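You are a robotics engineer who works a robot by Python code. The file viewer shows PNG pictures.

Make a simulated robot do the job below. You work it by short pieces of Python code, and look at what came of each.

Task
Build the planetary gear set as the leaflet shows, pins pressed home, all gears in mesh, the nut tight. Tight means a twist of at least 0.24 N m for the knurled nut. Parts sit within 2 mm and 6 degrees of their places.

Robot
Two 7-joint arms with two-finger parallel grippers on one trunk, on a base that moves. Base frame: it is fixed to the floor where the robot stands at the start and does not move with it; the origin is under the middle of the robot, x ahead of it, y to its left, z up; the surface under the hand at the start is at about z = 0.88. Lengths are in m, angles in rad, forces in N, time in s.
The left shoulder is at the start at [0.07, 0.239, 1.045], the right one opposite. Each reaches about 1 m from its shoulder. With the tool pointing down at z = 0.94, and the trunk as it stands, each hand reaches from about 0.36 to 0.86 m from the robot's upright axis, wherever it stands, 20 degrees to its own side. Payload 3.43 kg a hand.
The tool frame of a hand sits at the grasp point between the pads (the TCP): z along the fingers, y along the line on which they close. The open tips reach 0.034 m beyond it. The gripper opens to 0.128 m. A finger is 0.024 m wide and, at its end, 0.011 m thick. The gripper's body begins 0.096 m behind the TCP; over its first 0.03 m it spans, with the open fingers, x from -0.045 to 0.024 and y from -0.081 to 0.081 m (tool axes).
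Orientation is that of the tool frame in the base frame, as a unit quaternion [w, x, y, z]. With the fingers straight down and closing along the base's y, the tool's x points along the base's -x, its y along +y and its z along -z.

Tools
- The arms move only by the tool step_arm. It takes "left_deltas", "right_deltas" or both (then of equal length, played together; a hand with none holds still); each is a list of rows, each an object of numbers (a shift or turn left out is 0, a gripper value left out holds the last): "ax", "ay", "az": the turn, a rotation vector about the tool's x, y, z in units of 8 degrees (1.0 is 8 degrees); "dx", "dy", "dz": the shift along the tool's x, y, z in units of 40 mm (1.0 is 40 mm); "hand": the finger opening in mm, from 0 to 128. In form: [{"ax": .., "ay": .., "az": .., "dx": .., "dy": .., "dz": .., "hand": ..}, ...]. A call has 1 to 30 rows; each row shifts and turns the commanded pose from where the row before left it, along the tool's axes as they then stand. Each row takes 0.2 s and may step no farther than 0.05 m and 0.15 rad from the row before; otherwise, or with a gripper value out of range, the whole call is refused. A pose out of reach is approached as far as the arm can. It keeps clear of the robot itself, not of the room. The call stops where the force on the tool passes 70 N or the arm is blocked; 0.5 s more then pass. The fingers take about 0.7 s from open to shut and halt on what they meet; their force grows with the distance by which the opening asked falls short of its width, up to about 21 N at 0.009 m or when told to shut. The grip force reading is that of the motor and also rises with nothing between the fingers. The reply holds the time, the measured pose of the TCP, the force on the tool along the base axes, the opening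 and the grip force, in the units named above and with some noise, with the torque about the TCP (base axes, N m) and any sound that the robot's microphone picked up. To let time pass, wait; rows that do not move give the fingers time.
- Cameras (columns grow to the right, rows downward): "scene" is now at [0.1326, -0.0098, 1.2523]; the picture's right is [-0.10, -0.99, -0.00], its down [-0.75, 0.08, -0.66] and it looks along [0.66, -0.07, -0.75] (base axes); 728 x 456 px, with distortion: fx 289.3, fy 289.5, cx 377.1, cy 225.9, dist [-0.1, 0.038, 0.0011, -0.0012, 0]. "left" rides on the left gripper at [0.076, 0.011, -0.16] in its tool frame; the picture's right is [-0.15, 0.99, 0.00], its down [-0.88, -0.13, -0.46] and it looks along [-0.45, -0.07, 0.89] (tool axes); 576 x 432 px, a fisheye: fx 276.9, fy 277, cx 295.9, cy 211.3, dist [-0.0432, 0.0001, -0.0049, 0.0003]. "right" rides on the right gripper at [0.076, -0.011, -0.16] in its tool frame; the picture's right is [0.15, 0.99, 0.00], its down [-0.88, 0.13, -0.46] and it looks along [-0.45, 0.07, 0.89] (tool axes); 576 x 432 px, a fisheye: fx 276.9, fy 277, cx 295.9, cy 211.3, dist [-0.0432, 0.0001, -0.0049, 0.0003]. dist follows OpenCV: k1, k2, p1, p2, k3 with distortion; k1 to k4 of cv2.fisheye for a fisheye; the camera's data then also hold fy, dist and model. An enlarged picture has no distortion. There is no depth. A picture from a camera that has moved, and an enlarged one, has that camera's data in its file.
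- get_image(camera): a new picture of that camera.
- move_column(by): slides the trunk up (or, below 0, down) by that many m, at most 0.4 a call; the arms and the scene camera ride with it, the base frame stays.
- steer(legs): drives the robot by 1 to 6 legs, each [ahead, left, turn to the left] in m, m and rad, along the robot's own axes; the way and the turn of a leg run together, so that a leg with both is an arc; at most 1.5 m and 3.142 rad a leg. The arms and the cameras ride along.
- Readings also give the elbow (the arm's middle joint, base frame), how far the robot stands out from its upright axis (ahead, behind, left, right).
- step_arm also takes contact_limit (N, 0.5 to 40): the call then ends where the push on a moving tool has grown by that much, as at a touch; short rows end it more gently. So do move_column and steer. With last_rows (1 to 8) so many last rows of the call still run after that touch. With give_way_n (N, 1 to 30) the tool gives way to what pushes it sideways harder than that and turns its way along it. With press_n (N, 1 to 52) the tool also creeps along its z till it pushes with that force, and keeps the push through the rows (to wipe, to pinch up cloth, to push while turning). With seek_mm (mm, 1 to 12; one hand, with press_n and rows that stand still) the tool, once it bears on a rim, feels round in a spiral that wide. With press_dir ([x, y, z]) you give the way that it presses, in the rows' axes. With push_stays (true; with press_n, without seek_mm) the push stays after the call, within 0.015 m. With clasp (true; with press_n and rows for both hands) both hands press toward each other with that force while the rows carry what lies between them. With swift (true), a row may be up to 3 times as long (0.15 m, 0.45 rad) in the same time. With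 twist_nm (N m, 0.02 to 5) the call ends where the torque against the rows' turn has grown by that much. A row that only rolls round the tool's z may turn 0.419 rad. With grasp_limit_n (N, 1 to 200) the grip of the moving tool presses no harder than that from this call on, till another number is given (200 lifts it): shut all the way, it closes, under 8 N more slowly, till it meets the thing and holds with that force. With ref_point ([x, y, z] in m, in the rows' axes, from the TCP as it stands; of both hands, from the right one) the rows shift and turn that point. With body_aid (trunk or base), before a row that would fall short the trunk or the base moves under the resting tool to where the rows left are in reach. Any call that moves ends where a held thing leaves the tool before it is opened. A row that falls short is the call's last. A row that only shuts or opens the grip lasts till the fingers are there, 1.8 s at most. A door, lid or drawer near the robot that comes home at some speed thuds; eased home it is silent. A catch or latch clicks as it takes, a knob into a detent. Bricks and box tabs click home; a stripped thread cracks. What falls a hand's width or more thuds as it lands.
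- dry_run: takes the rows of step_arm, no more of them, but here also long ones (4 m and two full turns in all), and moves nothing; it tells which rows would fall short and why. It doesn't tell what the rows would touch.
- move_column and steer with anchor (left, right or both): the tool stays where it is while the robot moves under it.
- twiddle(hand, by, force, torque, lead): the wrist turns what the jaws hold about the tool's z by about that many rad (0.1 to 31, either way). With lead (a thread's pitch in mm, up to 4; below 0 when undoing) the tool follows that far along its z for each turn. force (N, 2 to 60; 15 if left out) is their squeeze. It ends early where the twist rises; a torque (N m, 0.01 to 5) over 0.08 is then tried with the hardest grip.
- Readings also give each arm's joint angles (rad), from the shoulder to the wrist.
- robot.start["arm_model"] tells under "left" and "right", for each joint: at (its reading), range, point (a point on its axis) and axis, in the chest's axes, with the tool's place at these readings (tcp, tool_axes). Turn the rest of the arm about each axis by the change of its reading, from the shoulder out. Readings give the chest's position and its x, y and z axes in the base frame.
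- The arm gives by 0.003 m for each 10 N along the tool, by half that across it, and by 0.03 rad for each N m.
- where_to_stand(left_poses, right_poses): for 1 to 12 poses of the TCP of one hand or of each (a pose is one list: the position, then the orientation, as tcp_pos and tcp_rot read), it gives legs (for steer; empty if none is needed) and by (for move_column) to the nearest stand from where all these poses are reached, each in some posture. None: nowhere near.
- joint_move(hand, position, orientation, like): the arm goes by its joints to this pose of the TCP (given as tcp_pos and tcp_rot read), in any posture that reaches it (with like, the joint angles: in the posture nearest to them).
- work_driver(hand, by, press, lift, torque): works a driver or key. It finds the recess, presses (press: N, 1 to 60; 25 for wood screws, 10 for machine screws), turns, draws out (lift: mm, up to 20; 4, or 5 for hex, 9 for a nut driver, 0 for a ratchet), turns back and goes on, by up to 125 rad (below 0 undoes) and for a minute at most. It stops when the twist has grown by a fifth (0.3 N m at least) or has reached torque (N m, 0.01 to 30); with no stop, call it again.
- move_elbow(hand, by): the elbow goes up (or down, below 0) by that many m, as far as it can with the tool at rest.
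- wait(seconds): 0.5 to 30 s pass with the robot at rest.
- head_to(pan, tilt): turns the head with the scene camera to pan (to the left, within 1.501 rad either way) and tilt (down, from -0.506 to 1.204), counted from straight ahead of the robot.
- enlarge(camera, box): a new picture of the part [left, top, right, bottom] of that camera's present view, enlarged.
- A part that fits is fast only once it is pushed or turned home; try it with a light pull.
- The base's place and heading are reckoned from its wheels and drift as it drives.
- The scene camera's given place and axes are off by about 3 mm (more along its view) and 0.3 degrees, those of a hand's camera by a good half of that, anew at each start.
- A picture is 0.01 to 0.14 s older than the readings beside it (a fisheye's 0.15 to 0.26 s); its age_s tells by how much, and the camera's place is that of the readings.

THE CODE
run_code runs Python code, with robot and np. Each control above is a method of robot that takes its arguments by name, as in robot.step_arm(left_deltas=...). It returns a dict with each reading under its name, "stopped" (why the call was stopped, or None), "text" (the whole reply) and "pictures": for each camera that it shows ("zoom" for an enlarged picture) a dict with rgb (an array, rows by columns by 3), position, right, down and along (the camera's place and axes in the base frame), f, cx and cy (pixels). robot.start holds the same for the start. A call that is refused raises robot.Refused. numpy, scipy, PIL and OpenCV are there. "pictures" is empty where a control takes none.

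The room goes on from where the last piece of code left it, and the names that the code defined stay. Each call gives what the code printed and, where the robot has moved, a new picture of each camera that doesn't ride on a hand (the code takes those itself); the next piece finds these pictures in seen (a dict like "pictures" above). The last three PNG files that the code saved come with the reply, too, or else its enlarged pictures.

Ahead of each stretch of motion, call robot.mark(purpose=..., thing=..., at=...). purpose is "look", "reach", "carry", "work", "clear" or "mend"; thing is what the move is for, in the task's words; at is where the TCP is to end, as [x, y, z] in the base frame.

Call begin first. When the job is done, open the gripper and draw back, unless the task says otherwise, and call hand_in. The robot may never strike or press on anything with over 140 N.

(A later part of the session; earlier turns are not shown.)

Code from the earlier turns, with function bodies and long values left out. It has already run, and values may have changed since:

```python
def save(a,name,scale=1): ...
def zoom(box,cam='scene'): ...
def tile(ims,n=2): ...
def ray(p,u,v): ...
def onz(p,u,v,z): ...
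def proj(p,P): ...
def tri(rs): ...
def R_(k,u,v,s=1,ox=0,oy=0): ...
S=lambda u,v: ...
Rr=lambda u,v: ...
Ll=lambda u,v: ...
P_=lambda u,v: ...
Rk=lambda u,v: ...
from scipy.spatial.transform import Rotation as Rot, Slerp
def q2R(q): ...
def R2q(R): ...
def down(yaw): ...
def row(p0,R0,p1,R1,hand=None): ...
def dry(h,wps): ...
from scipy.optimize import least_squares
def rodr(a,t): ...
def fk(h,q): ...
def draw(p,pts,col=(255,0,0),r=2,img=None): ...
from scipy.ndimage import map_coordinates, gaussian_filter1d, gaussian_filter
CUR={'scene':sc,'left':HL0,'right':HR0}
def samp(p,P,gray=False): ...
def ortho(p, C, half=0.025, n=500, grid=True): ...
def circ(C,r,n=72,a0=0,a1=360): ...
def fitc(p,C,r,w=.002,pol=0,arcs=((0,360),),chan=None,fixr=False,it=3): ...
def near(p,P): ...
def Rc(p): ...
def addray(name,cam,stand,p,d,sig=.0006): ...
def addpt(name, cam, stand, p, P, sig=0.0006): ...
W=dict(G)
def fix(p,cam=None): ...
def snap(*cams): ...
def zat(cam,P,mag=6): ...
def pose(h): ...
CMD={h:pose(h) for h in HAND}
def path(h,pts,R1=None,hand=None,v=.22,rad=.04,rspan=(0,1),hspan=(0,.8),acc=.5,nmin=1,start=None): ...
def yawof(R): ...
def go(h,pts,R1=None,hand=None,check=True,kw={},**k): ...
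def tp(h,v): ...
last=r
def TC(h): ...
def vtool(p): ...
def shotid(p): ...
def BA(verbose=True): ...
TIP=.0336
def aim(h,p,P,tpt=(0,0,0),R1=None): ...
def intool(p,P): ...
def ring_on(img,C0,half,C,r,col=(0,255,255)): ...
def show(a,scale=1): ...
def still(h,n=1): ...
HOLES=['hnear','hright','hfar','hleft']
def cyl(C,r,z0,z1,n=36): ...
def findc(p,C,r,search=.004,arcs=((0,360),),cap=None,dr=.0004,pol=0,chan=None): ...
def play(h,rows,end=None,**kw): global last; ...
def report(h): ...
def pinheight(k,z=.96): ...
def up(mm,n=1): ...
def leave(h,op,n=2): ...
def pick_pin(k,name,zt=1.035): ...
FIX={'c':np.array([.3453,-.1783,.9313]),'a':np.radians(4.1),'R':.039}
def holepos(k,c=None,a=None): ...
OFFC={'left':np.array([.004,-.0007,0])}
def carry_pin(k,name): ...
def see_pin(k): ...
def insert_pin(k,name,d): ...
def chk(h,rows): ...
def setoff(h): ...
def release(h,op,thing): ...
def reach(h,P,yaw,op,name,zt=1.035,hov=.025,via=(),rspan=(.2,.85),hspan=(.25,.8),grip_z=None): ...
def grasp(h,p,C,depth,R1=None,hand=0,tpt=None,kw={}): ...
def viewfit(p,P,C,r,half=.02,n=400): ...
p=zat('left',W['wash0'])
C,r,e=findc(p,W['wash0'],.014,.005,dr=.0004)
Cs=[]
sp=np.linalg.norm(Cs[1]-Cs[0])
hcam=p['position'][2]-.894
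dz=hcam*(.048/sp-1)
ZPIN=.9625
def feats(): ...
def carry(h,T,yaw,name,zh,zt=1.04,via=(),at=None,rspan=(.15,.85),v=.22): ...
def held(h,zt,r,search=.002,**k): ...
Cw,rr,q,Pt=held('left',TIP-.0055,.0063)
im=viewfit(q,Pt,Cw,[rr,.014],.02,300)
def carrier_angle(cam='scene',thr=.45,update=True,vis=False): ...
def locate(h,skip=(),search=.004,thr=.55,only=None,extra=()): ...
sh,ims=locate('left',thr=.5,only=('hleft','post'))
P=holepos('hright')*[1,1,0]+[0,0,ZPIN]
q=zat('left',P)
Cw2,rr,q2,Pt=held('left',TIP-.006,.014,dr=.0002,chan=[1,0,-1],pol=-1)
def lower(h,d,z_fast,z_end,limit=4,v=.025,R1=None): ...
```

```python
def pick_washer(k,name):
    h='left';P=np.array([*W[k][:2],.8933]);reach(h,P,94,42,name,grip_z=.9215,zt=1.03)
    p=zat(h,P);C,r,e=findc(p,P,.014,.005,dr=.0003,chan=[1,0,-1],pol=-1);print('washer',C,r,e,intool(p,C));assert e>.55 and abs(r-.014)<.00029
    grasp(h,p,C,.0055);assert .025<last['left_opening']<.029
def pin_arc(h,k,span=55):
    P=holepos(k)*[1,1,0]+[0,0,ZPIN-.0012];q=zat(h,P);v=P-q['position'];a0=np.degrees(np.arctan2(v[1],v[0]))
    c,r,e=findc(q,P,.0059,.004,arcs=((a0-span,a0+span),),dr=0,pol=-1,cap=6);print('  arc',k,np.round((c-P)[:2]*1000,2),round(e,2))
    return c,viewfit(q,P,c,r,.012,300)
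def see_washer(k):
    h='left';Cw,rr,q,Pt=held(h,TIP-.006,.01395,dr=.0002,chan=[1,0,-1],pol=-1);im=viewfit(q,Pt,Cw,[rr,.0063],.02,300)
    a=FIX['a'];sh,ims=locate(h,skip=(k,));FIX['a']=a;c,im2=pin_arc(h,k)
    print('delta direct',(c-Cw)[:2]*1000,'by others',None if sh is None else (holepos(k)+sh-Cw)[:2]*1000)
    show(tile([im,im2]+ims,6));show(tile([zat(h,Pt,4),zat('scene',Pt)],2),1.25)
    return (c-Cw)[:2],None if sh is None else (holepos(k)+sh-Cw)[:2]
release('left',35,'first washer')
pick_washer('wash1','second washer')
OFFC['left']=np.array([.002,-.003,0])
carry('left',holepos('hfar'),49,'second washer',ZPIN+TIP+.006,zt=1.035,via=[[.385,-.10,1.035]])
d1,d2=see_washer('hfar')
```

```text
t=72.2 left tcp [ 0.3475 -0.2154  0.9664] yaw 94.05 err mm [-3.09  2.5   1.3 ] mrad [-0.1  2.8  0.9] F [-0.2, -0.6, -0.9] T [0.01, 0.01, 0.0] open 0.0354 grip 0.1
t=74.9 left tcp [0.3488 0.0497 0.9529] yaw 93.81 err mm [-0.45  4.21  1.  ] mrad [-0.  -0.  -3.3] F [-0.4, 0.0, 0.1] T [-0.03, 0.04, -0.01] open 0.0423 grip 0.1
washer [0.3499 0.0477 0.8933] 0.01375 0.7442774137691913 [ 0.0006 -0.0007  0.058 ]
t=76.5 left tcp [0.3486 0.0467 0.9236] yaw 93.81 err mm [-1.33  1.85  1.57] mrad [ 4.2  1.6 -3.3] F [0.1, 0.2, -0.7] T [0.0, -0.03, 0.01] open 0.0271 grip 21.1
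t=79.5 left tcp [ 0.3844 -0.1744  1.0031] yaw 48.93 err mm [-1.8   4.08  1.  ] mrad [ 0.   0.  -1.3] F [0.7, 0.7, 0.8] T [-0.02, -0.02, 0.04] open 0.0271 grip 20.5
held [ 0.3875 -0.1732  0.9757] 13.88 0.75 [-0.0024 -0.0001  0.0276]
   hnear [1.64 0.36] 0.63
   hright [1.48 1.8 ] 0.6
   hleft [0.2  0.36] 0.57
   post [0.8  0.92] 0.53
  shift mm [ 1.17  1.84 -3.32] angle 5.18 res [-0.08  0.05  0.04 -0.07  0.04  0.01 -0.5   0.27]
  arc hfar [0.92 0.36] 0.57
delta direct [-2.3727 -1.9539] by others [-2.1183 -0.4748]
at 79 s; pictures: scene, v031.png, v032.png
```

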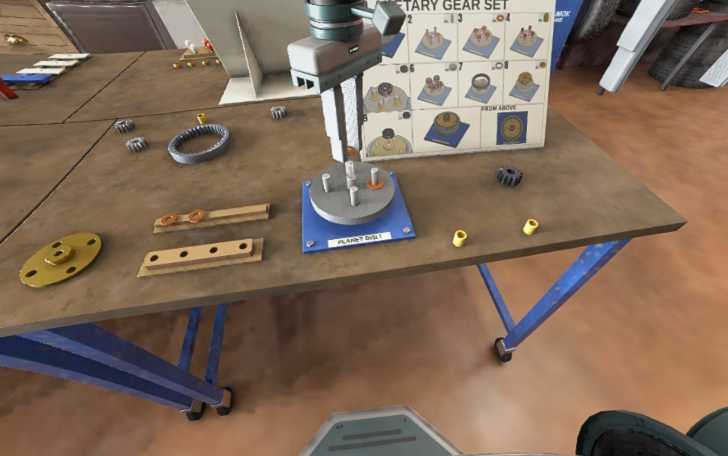

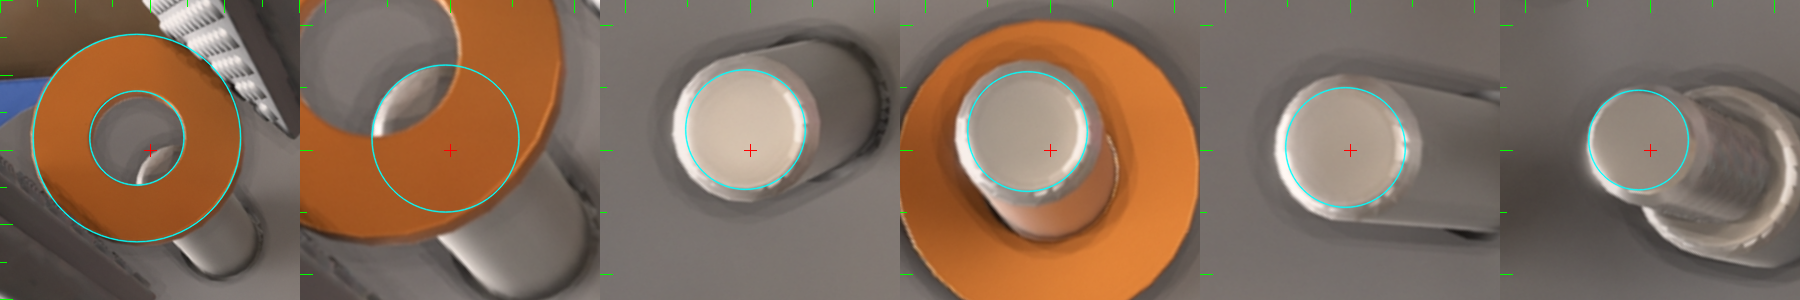

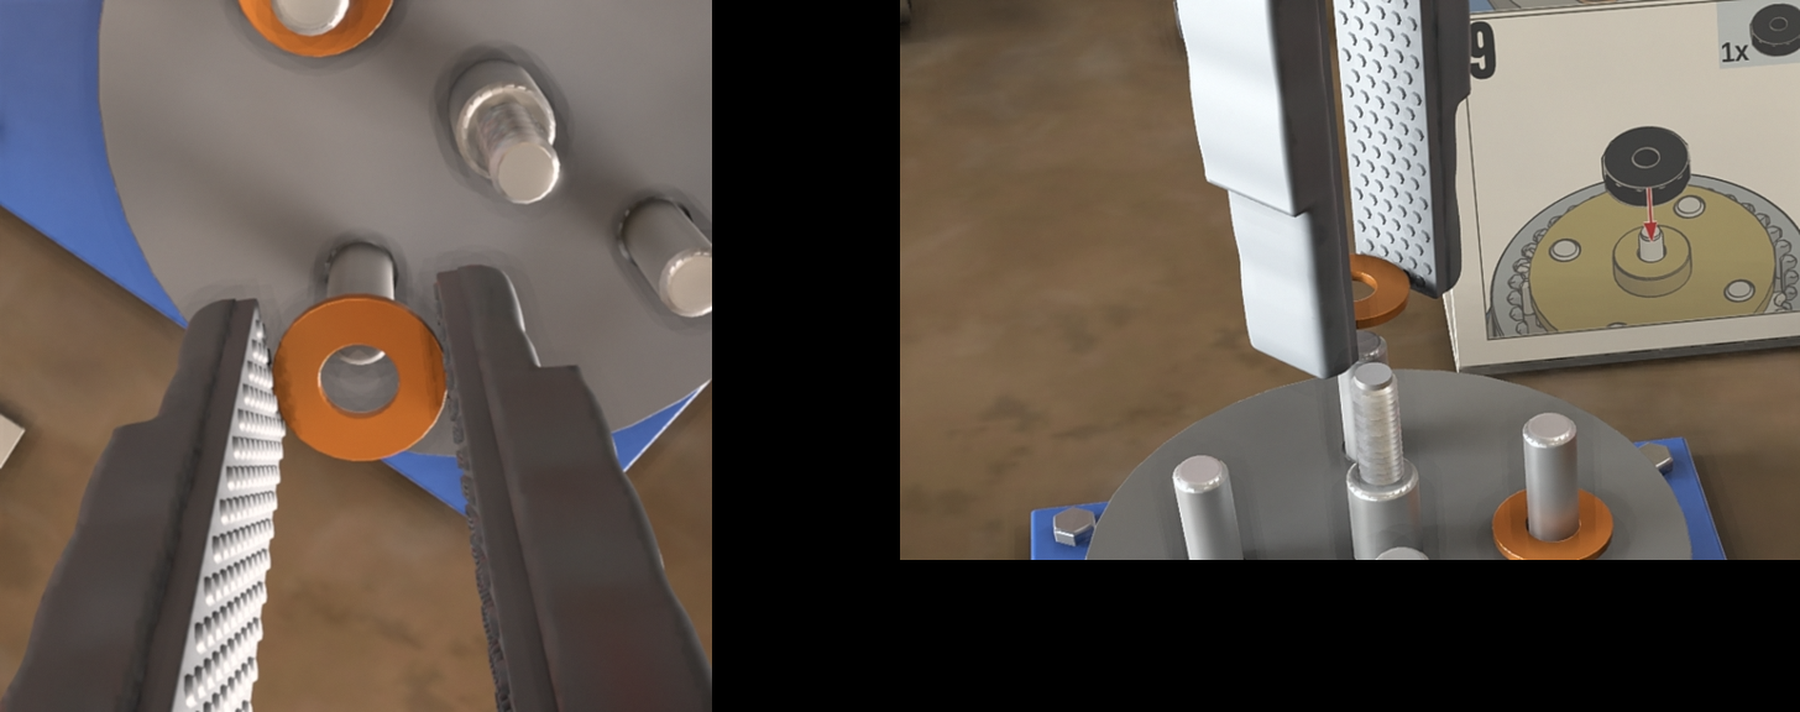

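```python
z=lower('left',[-.0025,-.0018],ZPIN+TIP+.000,.9313+TIP+.0008)
show(tile([zat('left',tp('left',[0,0,.03]),5),zat('scene',tp('left',[0,0,.03]))],2),1.25)
```

```text
t=82.2 left tcp [ 0.3815 -0.1776  0.9665] yaw 48.93 err mm [-2.2   2.68  2.05] mrad [ 2.6 -1.  -1.3] F [0.3, 2.5, -0.2] T [0.08, -0.01, -0.01] open 0.0271 grip 21.1
   > stopped in row 9 (left hand): the force on the tool changed by as much as was asked; the commanded pose now lies on the row's line, as far along as the tool got
z 0.965
at 82 s; pictures: scene, v033.png
```

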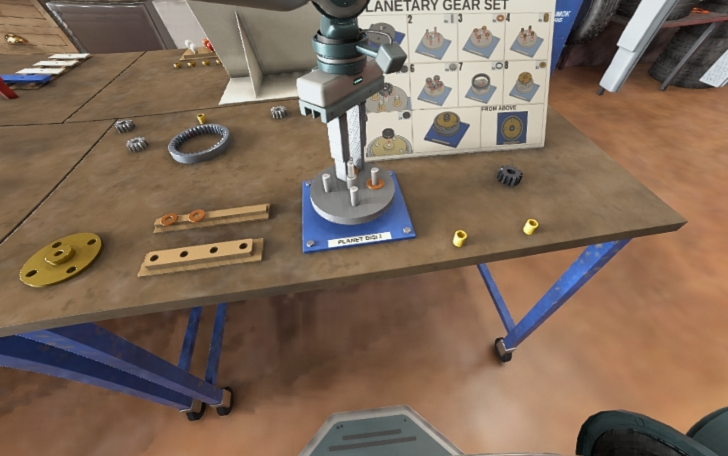

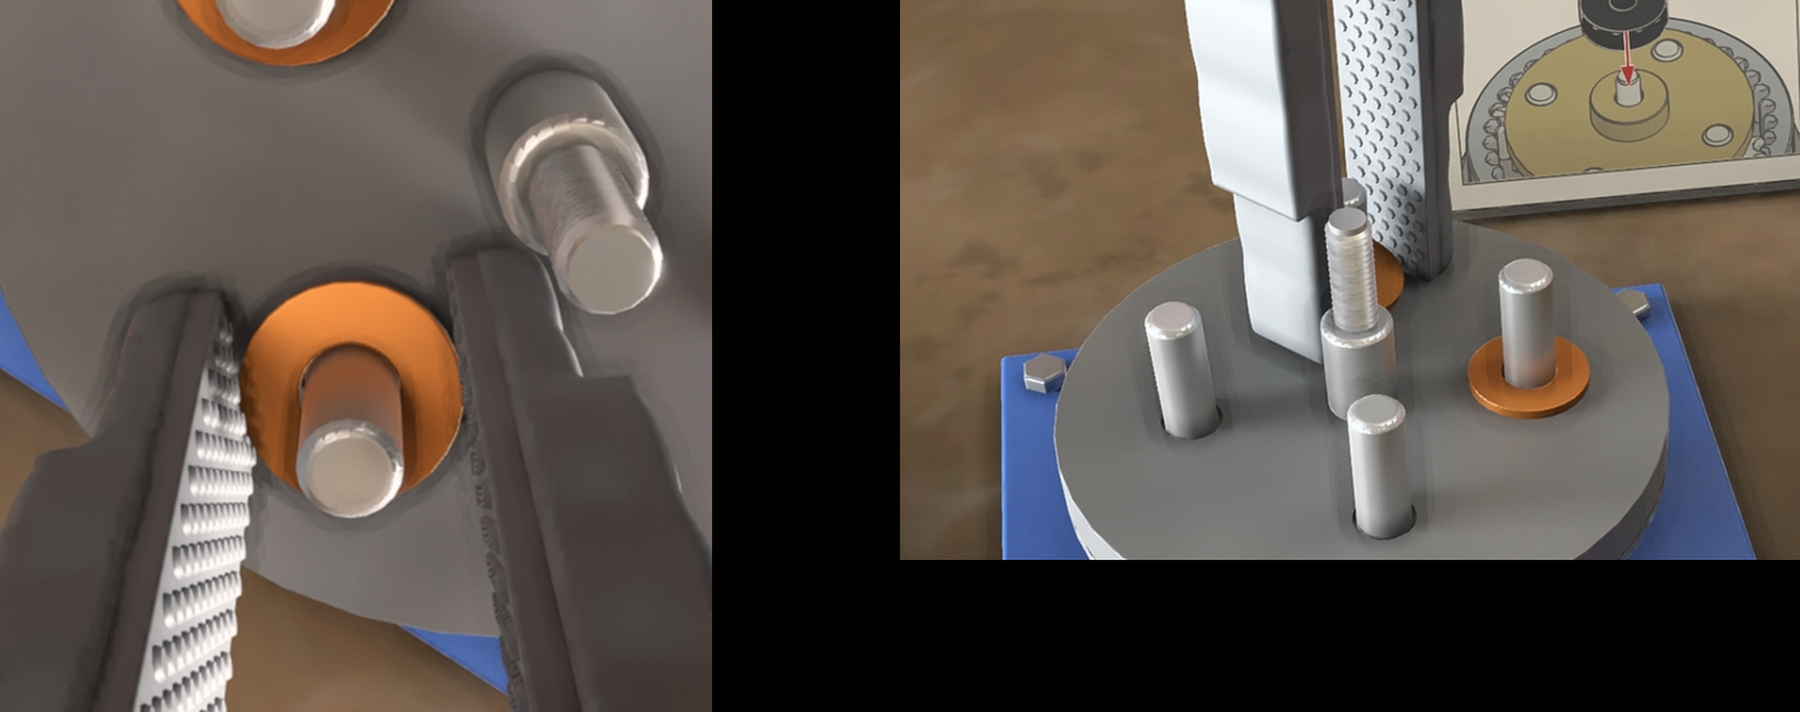

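```python
release('left',35,'second washer')
pick_washer('wash2','third washer')
OFFC['left']=np.array([.0015,-.004,0])
carry('left',holepos('hnear'),49,'third washer',ZPIN+TIP+.005,zt=1.035)
d1,d2=see_washer('hnear')
```

```text
t=83.2 left tcp [ 0.3829 -0.178   0.9665] yaw 49.03 err mm [-0.8   2.28  1.54] mrad [ 4.5 -0.2  0.5] F [-0.1, -0.4, -0.5] T [-0.02, 0.0, 0.01] open 0.0348 grip 0.0
t=87.0 left tcp [0.3459 0.0984 0.9534] yaw 94.05 err mm [-1.09  3.13  1.5 ] mrad [ 2.9 -2.7  0.9] F [-0.1, 0.6, -0.7] T [0.03, -0.01, 0.03] open 0.042 grip 0.0
washer [0.3468 0.0961 0.8933] 0.014 0.7288612941999858 [0.002  0.0001 0.0597]
t=88.7 left tcp [0.3465 0.0954 0.9218] yaw 94.05 err mm [-0.61  2.04  1.46] mrad [ 2.9 -2.7  0.9] F [0.0, 0.1, 0.6] T [-0.02, 0.0, 0.03] open 0.027 grip 21.1
t=91.6 left tcp [ 0.3076 -0.1834  1.0014] yaw 49.18 err mm [-0.3   1.72  0.3 ] mrad [-3.5  2.8  3.2] F [0.0, -0.2, -1.1] T [0.02, -0.07, 0.02] open 0.027 grip 20.9
held [ 0.3098 -0.1815  0.9733] 13.95 0.75 [-0.0024 -0.      0.0276]
   hright [-0.52  1.68] 0.59
   hfar [0.8  1.12] 0.11
   hleft [-2.08 -0.24] 0.57
   post [1.52 3.32] 0.56
  shift mm [-0.81  1.7  -0.78] angle 5.26 res [ 0.08  0.    0.16  1.51 -2.75 -1.88 -0.12  0.29]
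  arc hnear [-0.12 -0.2 ] 0.65
delta direct [-3.4882  0.1824] by others [-4.1832  2.0787]
at 92 s; pictures: scene, v034.png, v035.png
```

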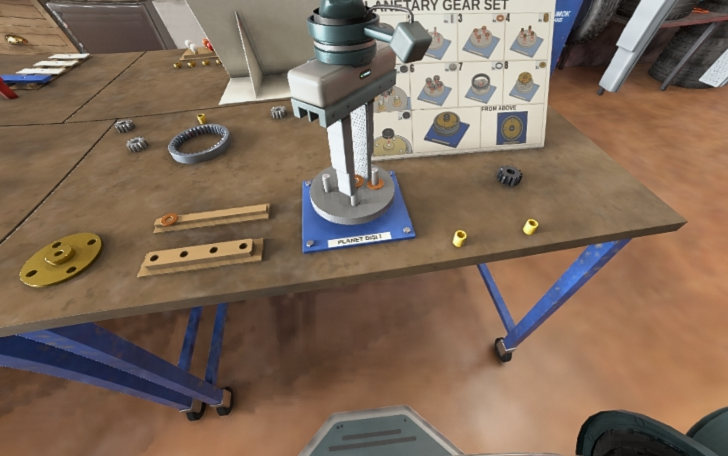

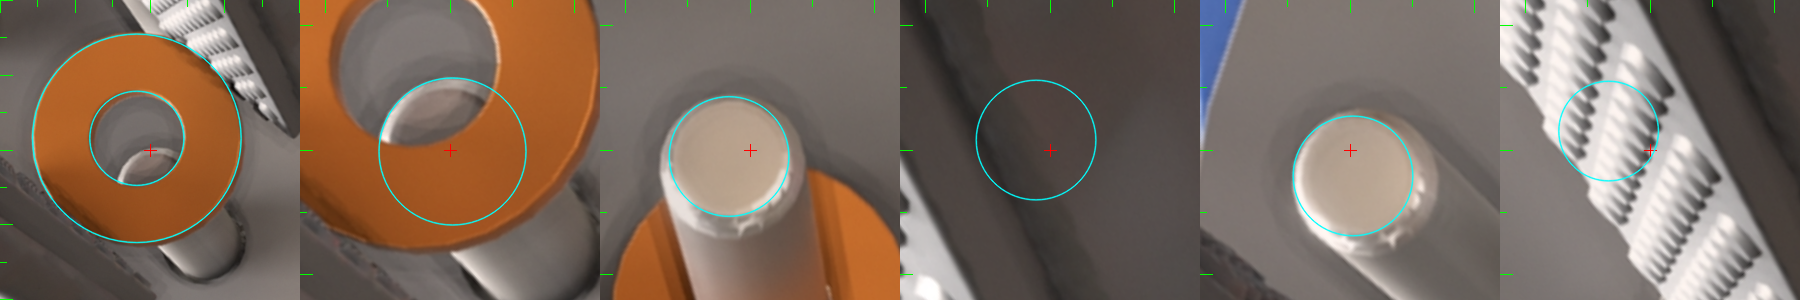

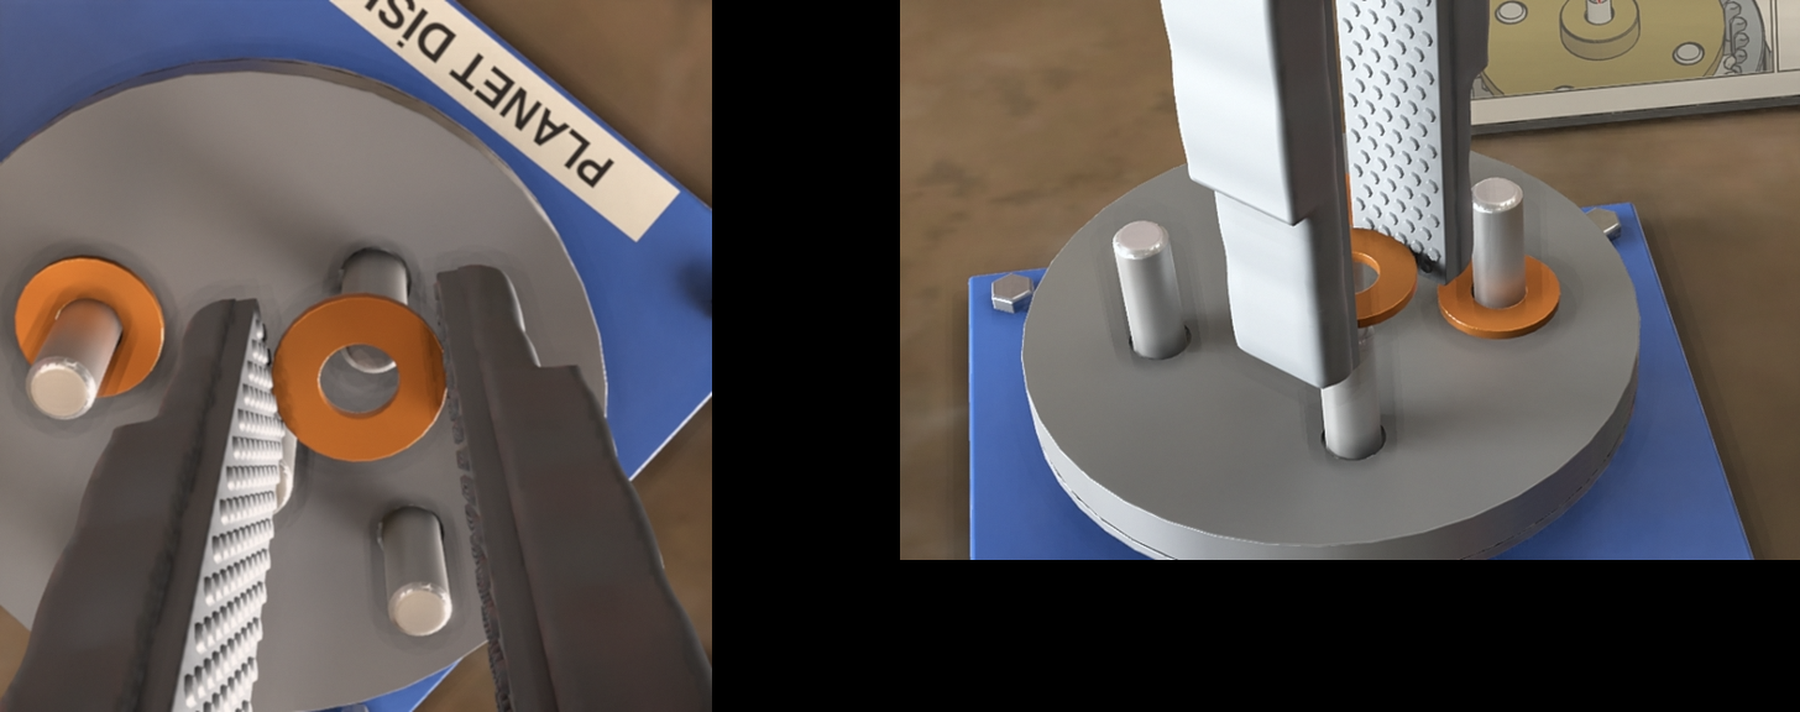

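```python
z=lower('left',[-.0036,.0003],ZPIN+TIP-.001,.9313+TIP+.0008)
show(tile([zat('left',tp('left',[0,0,.03]),5),zat('scene',tp('left',[0,0,.03]))],2),1)
if z<.967:
    release('left',35,'third washer')
    pick_washer('wash3','fourth washer')
    OFFC['left']=np.array([.0005,-.005,0])
    carry('left',holepos('hleft'),94,'fourth washer',ZPIN+TIP+.005,zt=1.025)
    d1,d2=see_washer('hleft')
```

```text
t=93.2 left tcp [ 0.3044 -0.1826  0.9912] yaw 49.18 err mm [ 0.1   2.22 25.32] mrad [-2.5  5.5  3.2] F [-1.0, -0.4, -0.2] T [0.01, 0.01, 0.01] open 0.027 grip 21.0
   > stopped in row 5 (left hand): the force on the tool changed by as much as was asked; the commanded pose now lies on the row's line, as far along as the tool got
z 0.9905
at 93 s; pictures: scene, v036.png
```

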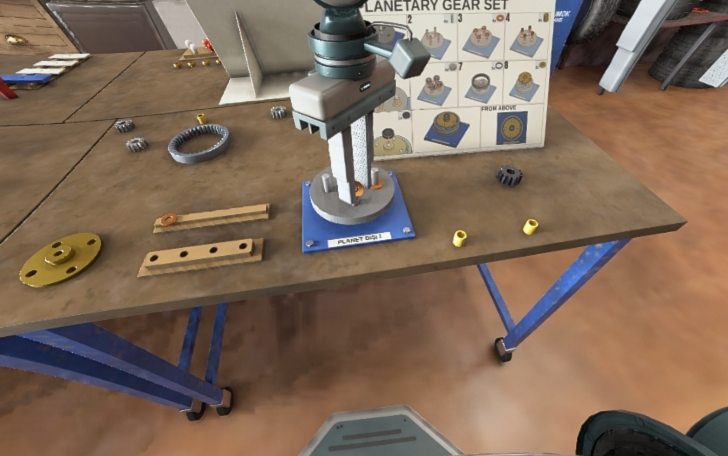

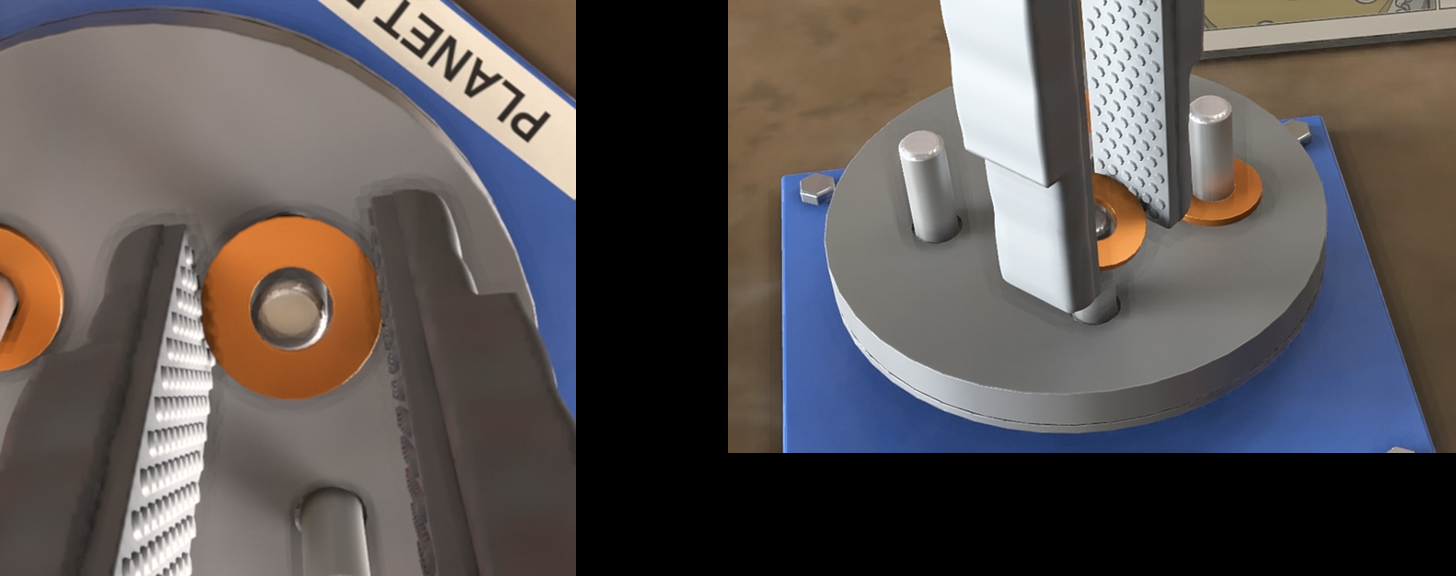

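```python
h='left';T,R=vtool(CUR[h]);Pt=T+R.apply([0,0,.028]);q=zat(h,Pt);qs=zat('scene',Pt)
def washer3d(q,qs,T,R,x0):
    def pts(x,r,t,dz=0):
        Rw=R*Rot.from_euler('y',x[3]);return T+R.apply(x[:3])+Rw.apply(np.stack([r*np.cos(t),r*np.sin(t),dz+0*t],1))
    im=q['rgb'].astype(float);m=gaussian_filter(im[...,0]-im[...,2],1.5)
    t=np.radians(np.arange(0,360,4.))
    def sc(x):
        f=lambda r:map_coordinates(m,proj(q,pts(x,r,t))[:,::-1].T,order=1)
        return -(np.mean(f(.01375)-f(.01415))+np.mean(f(.0065)-f(.0061)))
    from scipy.optimize import minimize
    best=min((minimize(lambda y:sc(y*[.001,.001,.001,.1]),np.array([x0[0],0,x0[2],a])/[.001,.001,.001,.1],method='Nelder-Mead',options=dict(initial_simplex=np.array([x0[0],0,x0[2],a])/[.001,.001,.001,.1]+np.vstack([np.zeros(4),np.eye(4)*.7]))) for a in (-.7,-.5,-.3,0,.3,.5)),key=lambda s:s.fun)
    x=best.x*[.001,.001,.001,.1];return x,np.vstack([pts(x,.01395,t[::3]),pts(x,.0063,t[::3])]),best.fun
x,pp,f=washer3d(q,qs,T,R,[-.0024,0,.0276]);print(x*1000,np.degrees(x[3]),f)
P=holepos('hnear')*[1,1,0]+[0,0,ZPIN];c,r,e=findc(q,P,.0048,.004,dr=0);print('pin',c,e,intool(q,c)*1000)
show(tile([draw(q,np.vstack([pp,circ(c,.0048,20)]),r=1)[140:440,140:440],draw(qs,pp,r=.7)[80:380,200:500]]),3)
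```

```text
[  -1.4876    0.0625   25.832  -380.2569] -21.787113830426655 -118.49956305777883
pin [ 0.3067 -0.1804  0.9625] 0.6504948287971282 [-4.1284 -0.6869 28.0125]
at 93 s; pictures: v037.png
```

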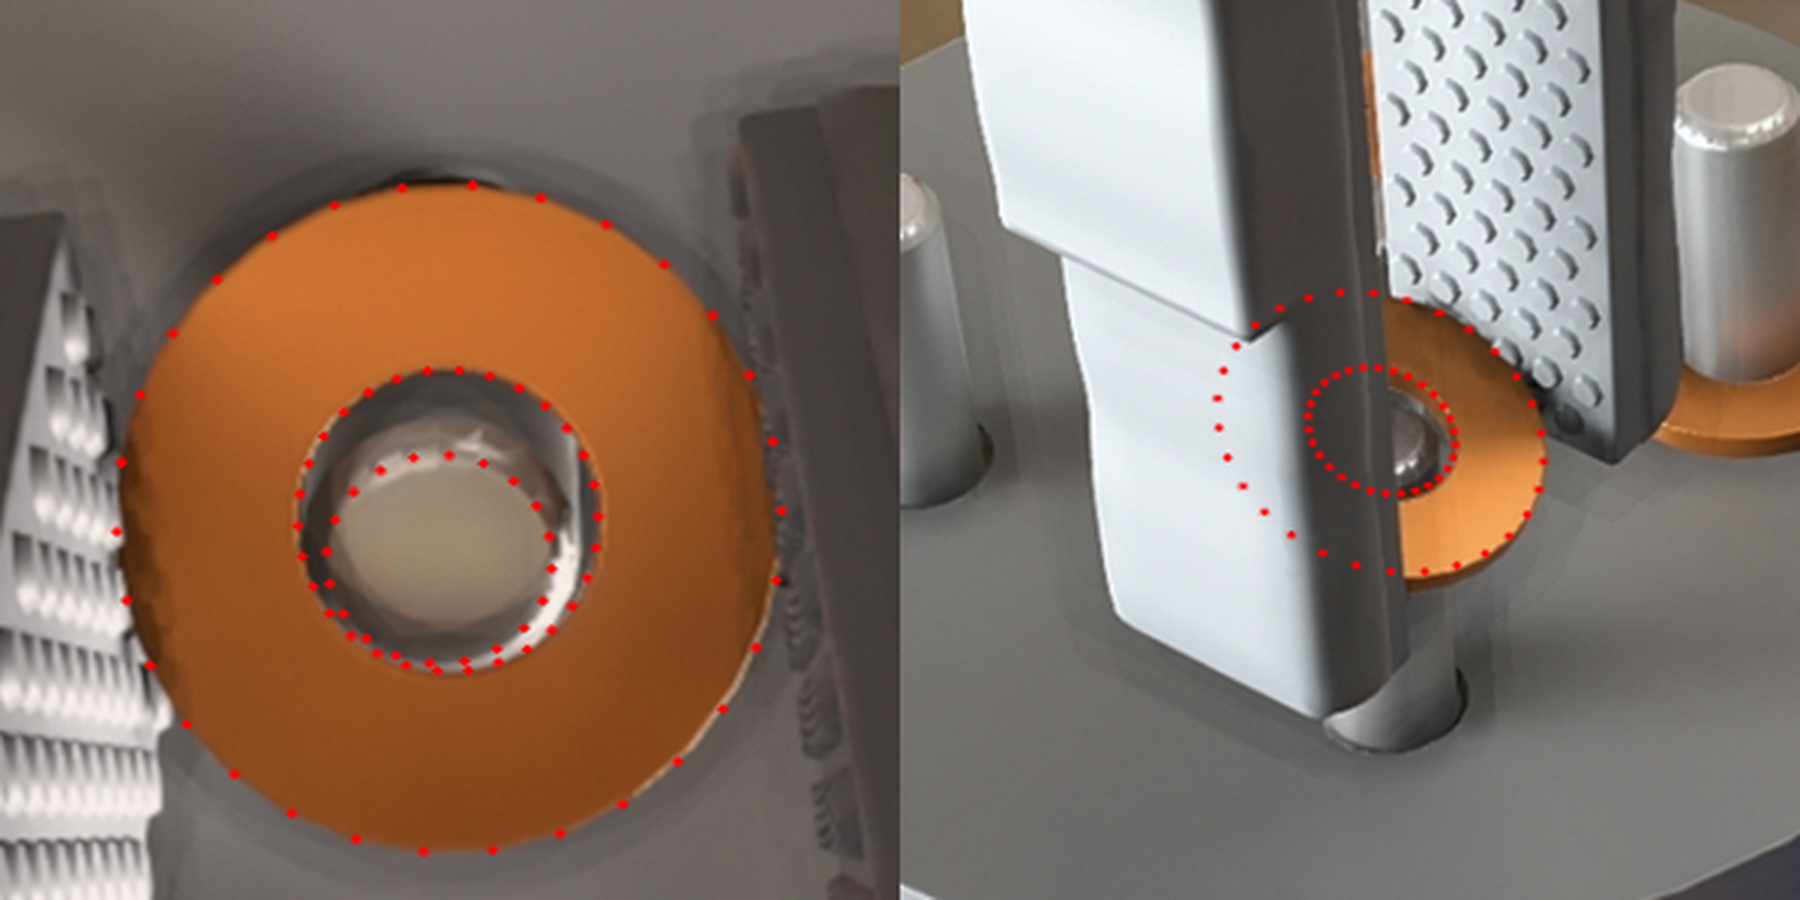

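```python
robot.mark(purpose='mend',thing='third washer',at=[.306,-.181,.965])
d=CMD['left'][1].apply([-.0018,-.0006,0]);c0=CMD['left'][0]
r1,e1=path('left',[c0+d],v=.01);r2,e2=path('left',[c0+d+[0,0,-.004]],v=.008,start=e1)
play('left',r1+r2,e2,contact_limit=4);snap('left','scene')
T,R=vtool(CUR[h]);print(T);Pt=T+R.apply([0,0,.028]);q=zat(h,Pt);qs=zat('scene',Pt)
x,pp,f=washer3d(q,qs,T,R,[-.002,0,.0265]);print(x*1000,np.degrees(x[3]),f)
c,r,e=findc(q,P,.0048,.004,dr=0);print('pin',c,e,intool(q,c)*1000)
show(tile([draw(q,np.vstack([pp,circ(c,.0048,20)]),r=1)[140:440,140:440],draw(qs,pp,r=.7)[80:380,200:500]]),3)
```

```text
t=94.4 left tcp [ 0.3048 -0.1812  0.9876] yaw 49.18 err mm [-1.14  2.66  1.07] mrad [-2.7  1.   3.2] F [0.2, -0.8, 1.9] T [0.0, -0.08, 0.02] open 0.027 grip 20.9
[ 0.305  -0.182   0.9875]
[  -1.4969    0.0578   25.8816 -387.6498] -22.210697481629076 -120.87427482753068
pin [ 0.3064 -0.1812  0.9625] 0.6593105917981068 [-1.6563 -0.4598 24.9931]
at 94 s; pictures: scene, v038.png
```

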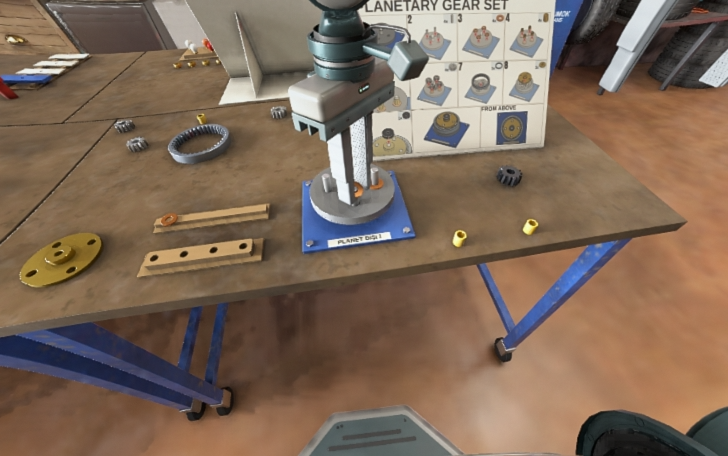

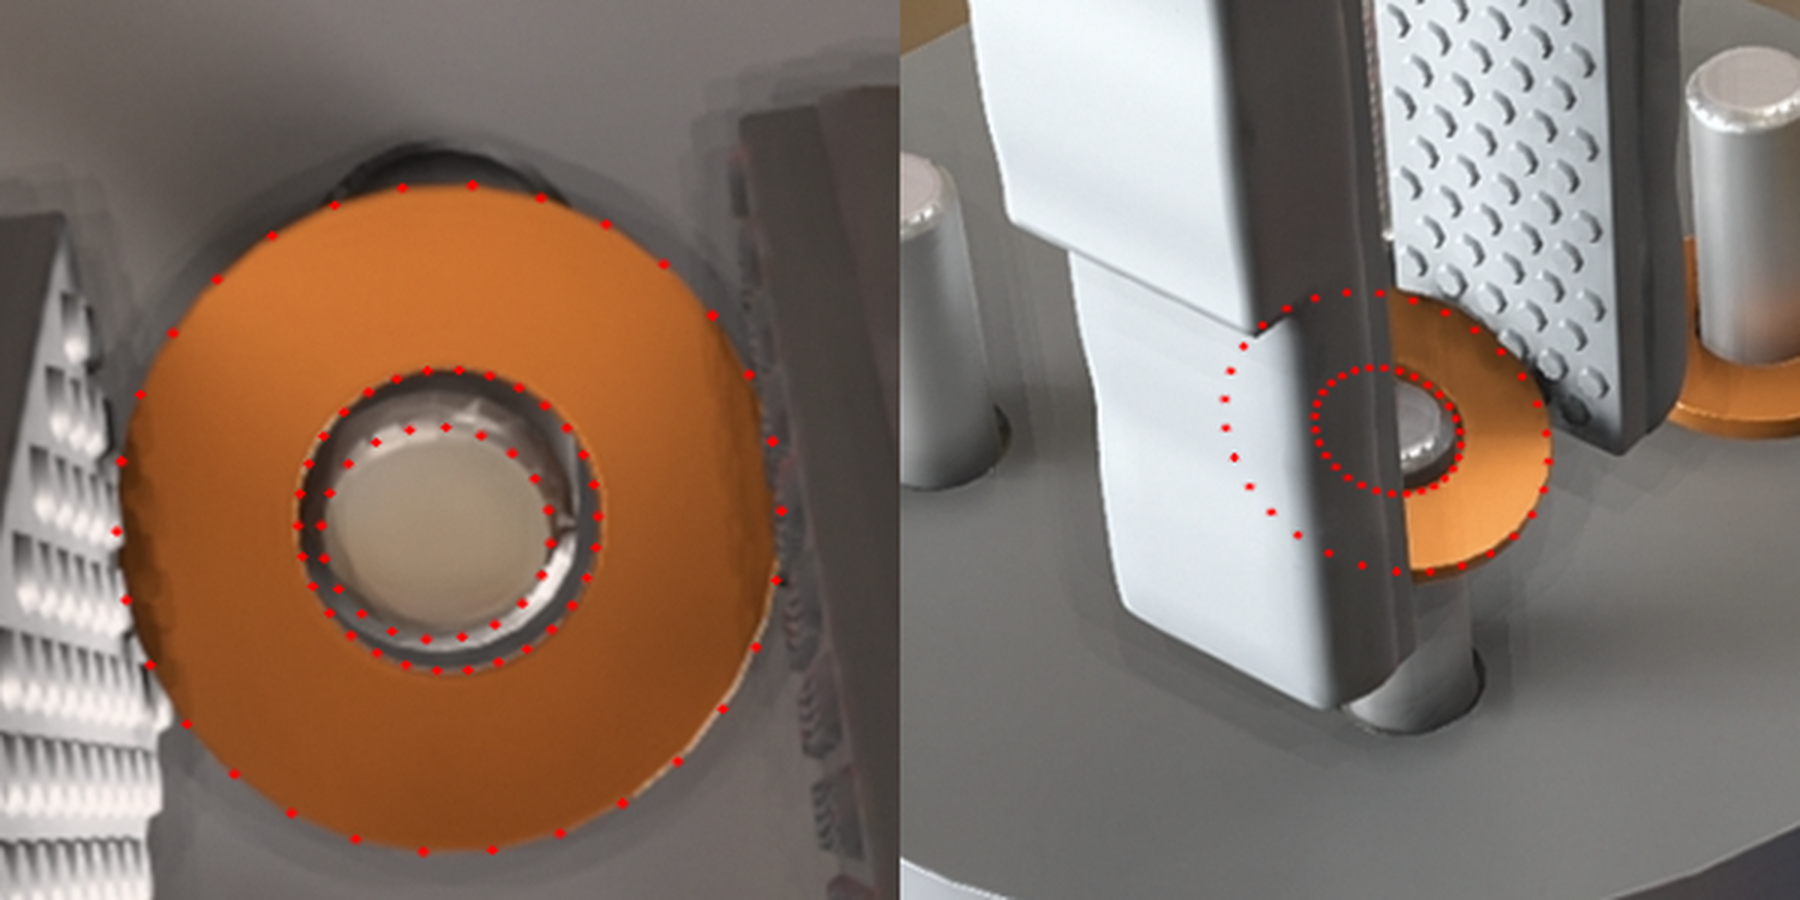

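```python
d=CMD['left'][1].apply([-.0013,-.0003,0]);c0=CMD['left'][0]
r1,e1=path('left',[c0+d],v=.01);r2,e2=path('left',[c0+d+[0,0,-.004]],v=.008,start=e1)
play('left',[dict(hand=0)]+r1+r2,e2,contact_limit=5,grasp_limit_n=5);snap('left','scene')
T,R=vtool(CUR[h]);print(T);Pt=T+R.apply([0,0,.028]);q=zat(h,Pt);qs=zat('scene',Pt)
x,pp,f=washer3d(q,qs,T,R,[-.002,0,.0265]);print(x*1000,np.degrees(x[3]),f)
c,r,e=findc(q,P,.0048,.004,dr=0);print('pin',c,e,intool(q,c)*1000)
show(tile([draw(q,np.vstack([pp,circ(c,.0048,20)]),r=1)[140:440,140:440],draw(qs,pp,r=.7)[80:380,200:500]]),3)
```

```text
t=95.9 left tcp [ 0.3053 -0.1809  0.9833] yaw 48.67 err mm [-1.72  2.17  0.77] mrad [-0.8  1.8 -5.8] F [0.0, 0.1, -0.4] T [-0.02, 0.0, 0.0] open 0.0274 grip 5.5
[ 0.3062 -0.1812  0.9837]
[  -1.7327    0.0758   25.8174 -224.7048] -12.874636842644463 -78.73637400461642
pin [ 0.3074 -0.1793  0.9625] 0.5922941233782011 [-2.226   0.2976 21.1785]
at 96 s; pictures: scene, v039.png
```

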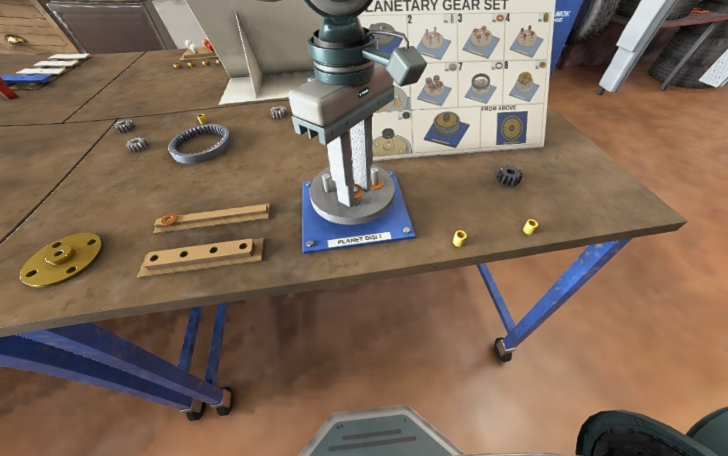

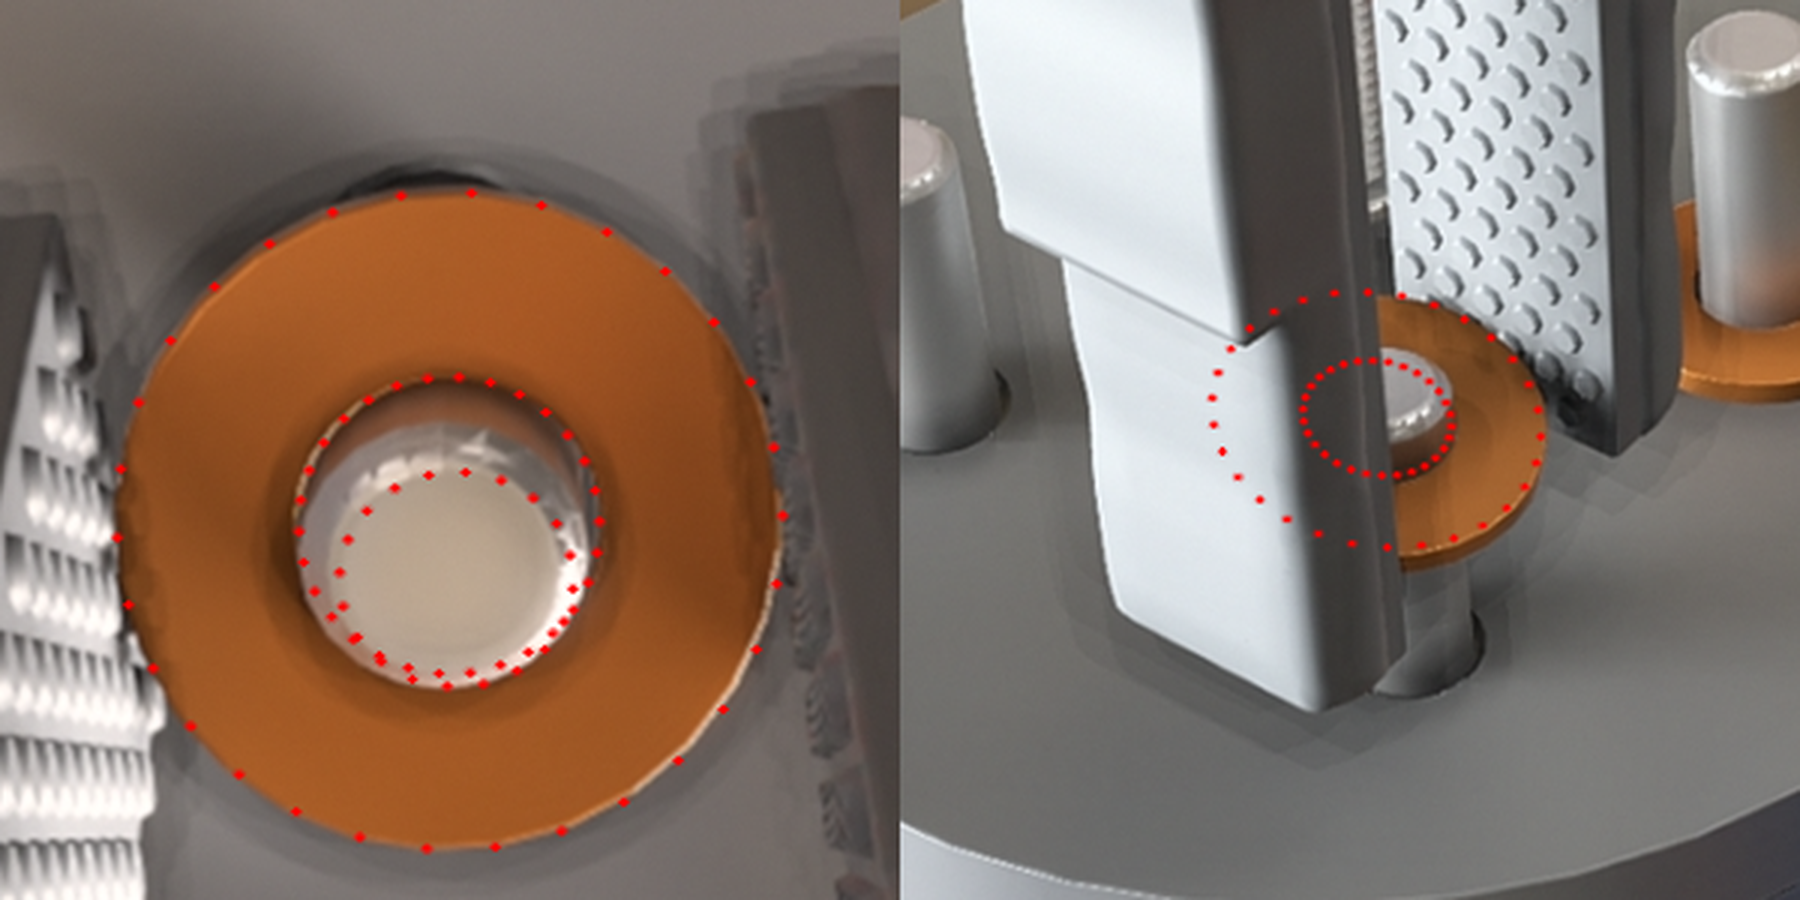

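```python
robot.mark(purpose='carry',thing='third washer',at=[.306,-.181,.965])
c0=CMD['left'][0];zv=vtool(CUR['left'])[0][2]
rows,end=path('left',[c0+[0,0,.9657-zv]],v=.025,acc=2);play('left',rows,end,contact_limit=4);snap('left','scene');z=vtool(CUR['left'])[0][2];print(z)
if last['stopped']: CMD['left']=(np.array([*c0[:2],z]),CMD['left'][1])
show(tile([zat('left',tp('left',[0,0,.03]),5),zat('scene',tp('left',[0,0,.03]))],2),1)
if z<.968:
    robot.mark(purpose='clear',thing='third washer',at=[.306,-.181,1.03]);play('left',leave('left',35),grasp_limit_n=200)
    pick_washer('wash3','fourth washer')
    OFFC['left']=np.array([.0005,-.005,0])
    carry('left',holepos('hleft'),94,'fourth washer',ZPIN+TIP+.003,zt=1.025)
    d1,d2=see_washer('hleft')
```

```text
t=97.1 left tcp [ 0.3054 -0.1808  0.966 ] yaw 48.67 err mm [-1.62  2.27  1.45] mrad [-0.8  1.8 -5.8] F [0.0, -0.9, 2.2] T [0.03, 0.0, 0.03] open 0.0274 grip 5.5
0.965116223096777
t=97.6 left tcp [ 0.3054 -0.1806  0.966 ] yaw 48.67 err mm [-1.62  2.47  1.45] mrad [-0.8  1.8 -5.8] F [-0.4, 0.4, 2.6] T [-0.02, -0.07, 0.0] open 0.0344 grip 0.1
t=100.7 left tcp [0.3411 0.1451 0.9531] yaw 93.81 err mm [-2.35  1.96  1.2 ] mrad [-4.3  1.3 -3.3] F [0.3, 0.2, -0.3] T [0.02, -0.03, -0.02] open 0.0419 grip 0.0
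washer [0.3431 0.1439 0.8933] 0.013850000000000001 0.7260723474920773 [ 0.0012 -0.0014  0.0585]
t=102.1 left tcp [0.3431 0.1458 0.9222] yaw 93.81 err mm [-1.76  3.89  0.65] mrad [-4.3  1.3 -3.3] F [0.3, 0.1, 0.8] T [0.0, 0.0, 0.07] open 0.0269 grip 20.6
t=105.2 left tcp [ 0.3418 -0.1405  0.9997] yaw 93.89 err mm [-1.18  3.9   0.6 ] mrad [-0.  -0.  -1.9] F [0.0, 0.4, -0.2] T [-0.04, -0.01, 0.02] open 0.0269 grip 20.8
held [ 0.3425 -0.1417  0.9712] 13.92 0.76 [ 0.0001 -0.      0.0276]
   hnear [0.92 0.92] 0.59
   hright [1.52 1.92] 0.73
   hfar [-0.28 -0.72] 0.65
   post [0.36 0.88] 0.57
  shift mm [ 0.55  1.58 -3.11] angle 4.23 res [ 0.1  -0.   -1.12 -0.39  0.08  1.69  0.03 -0.02 -0.47  0.02]
  arc hleft [0.2  0.92] 0.82
delta direct [0.195 3.235] by others [0.5409 3.8927]
at 105 s; pictures: scene, v040.png, v041.png, v042.png
```

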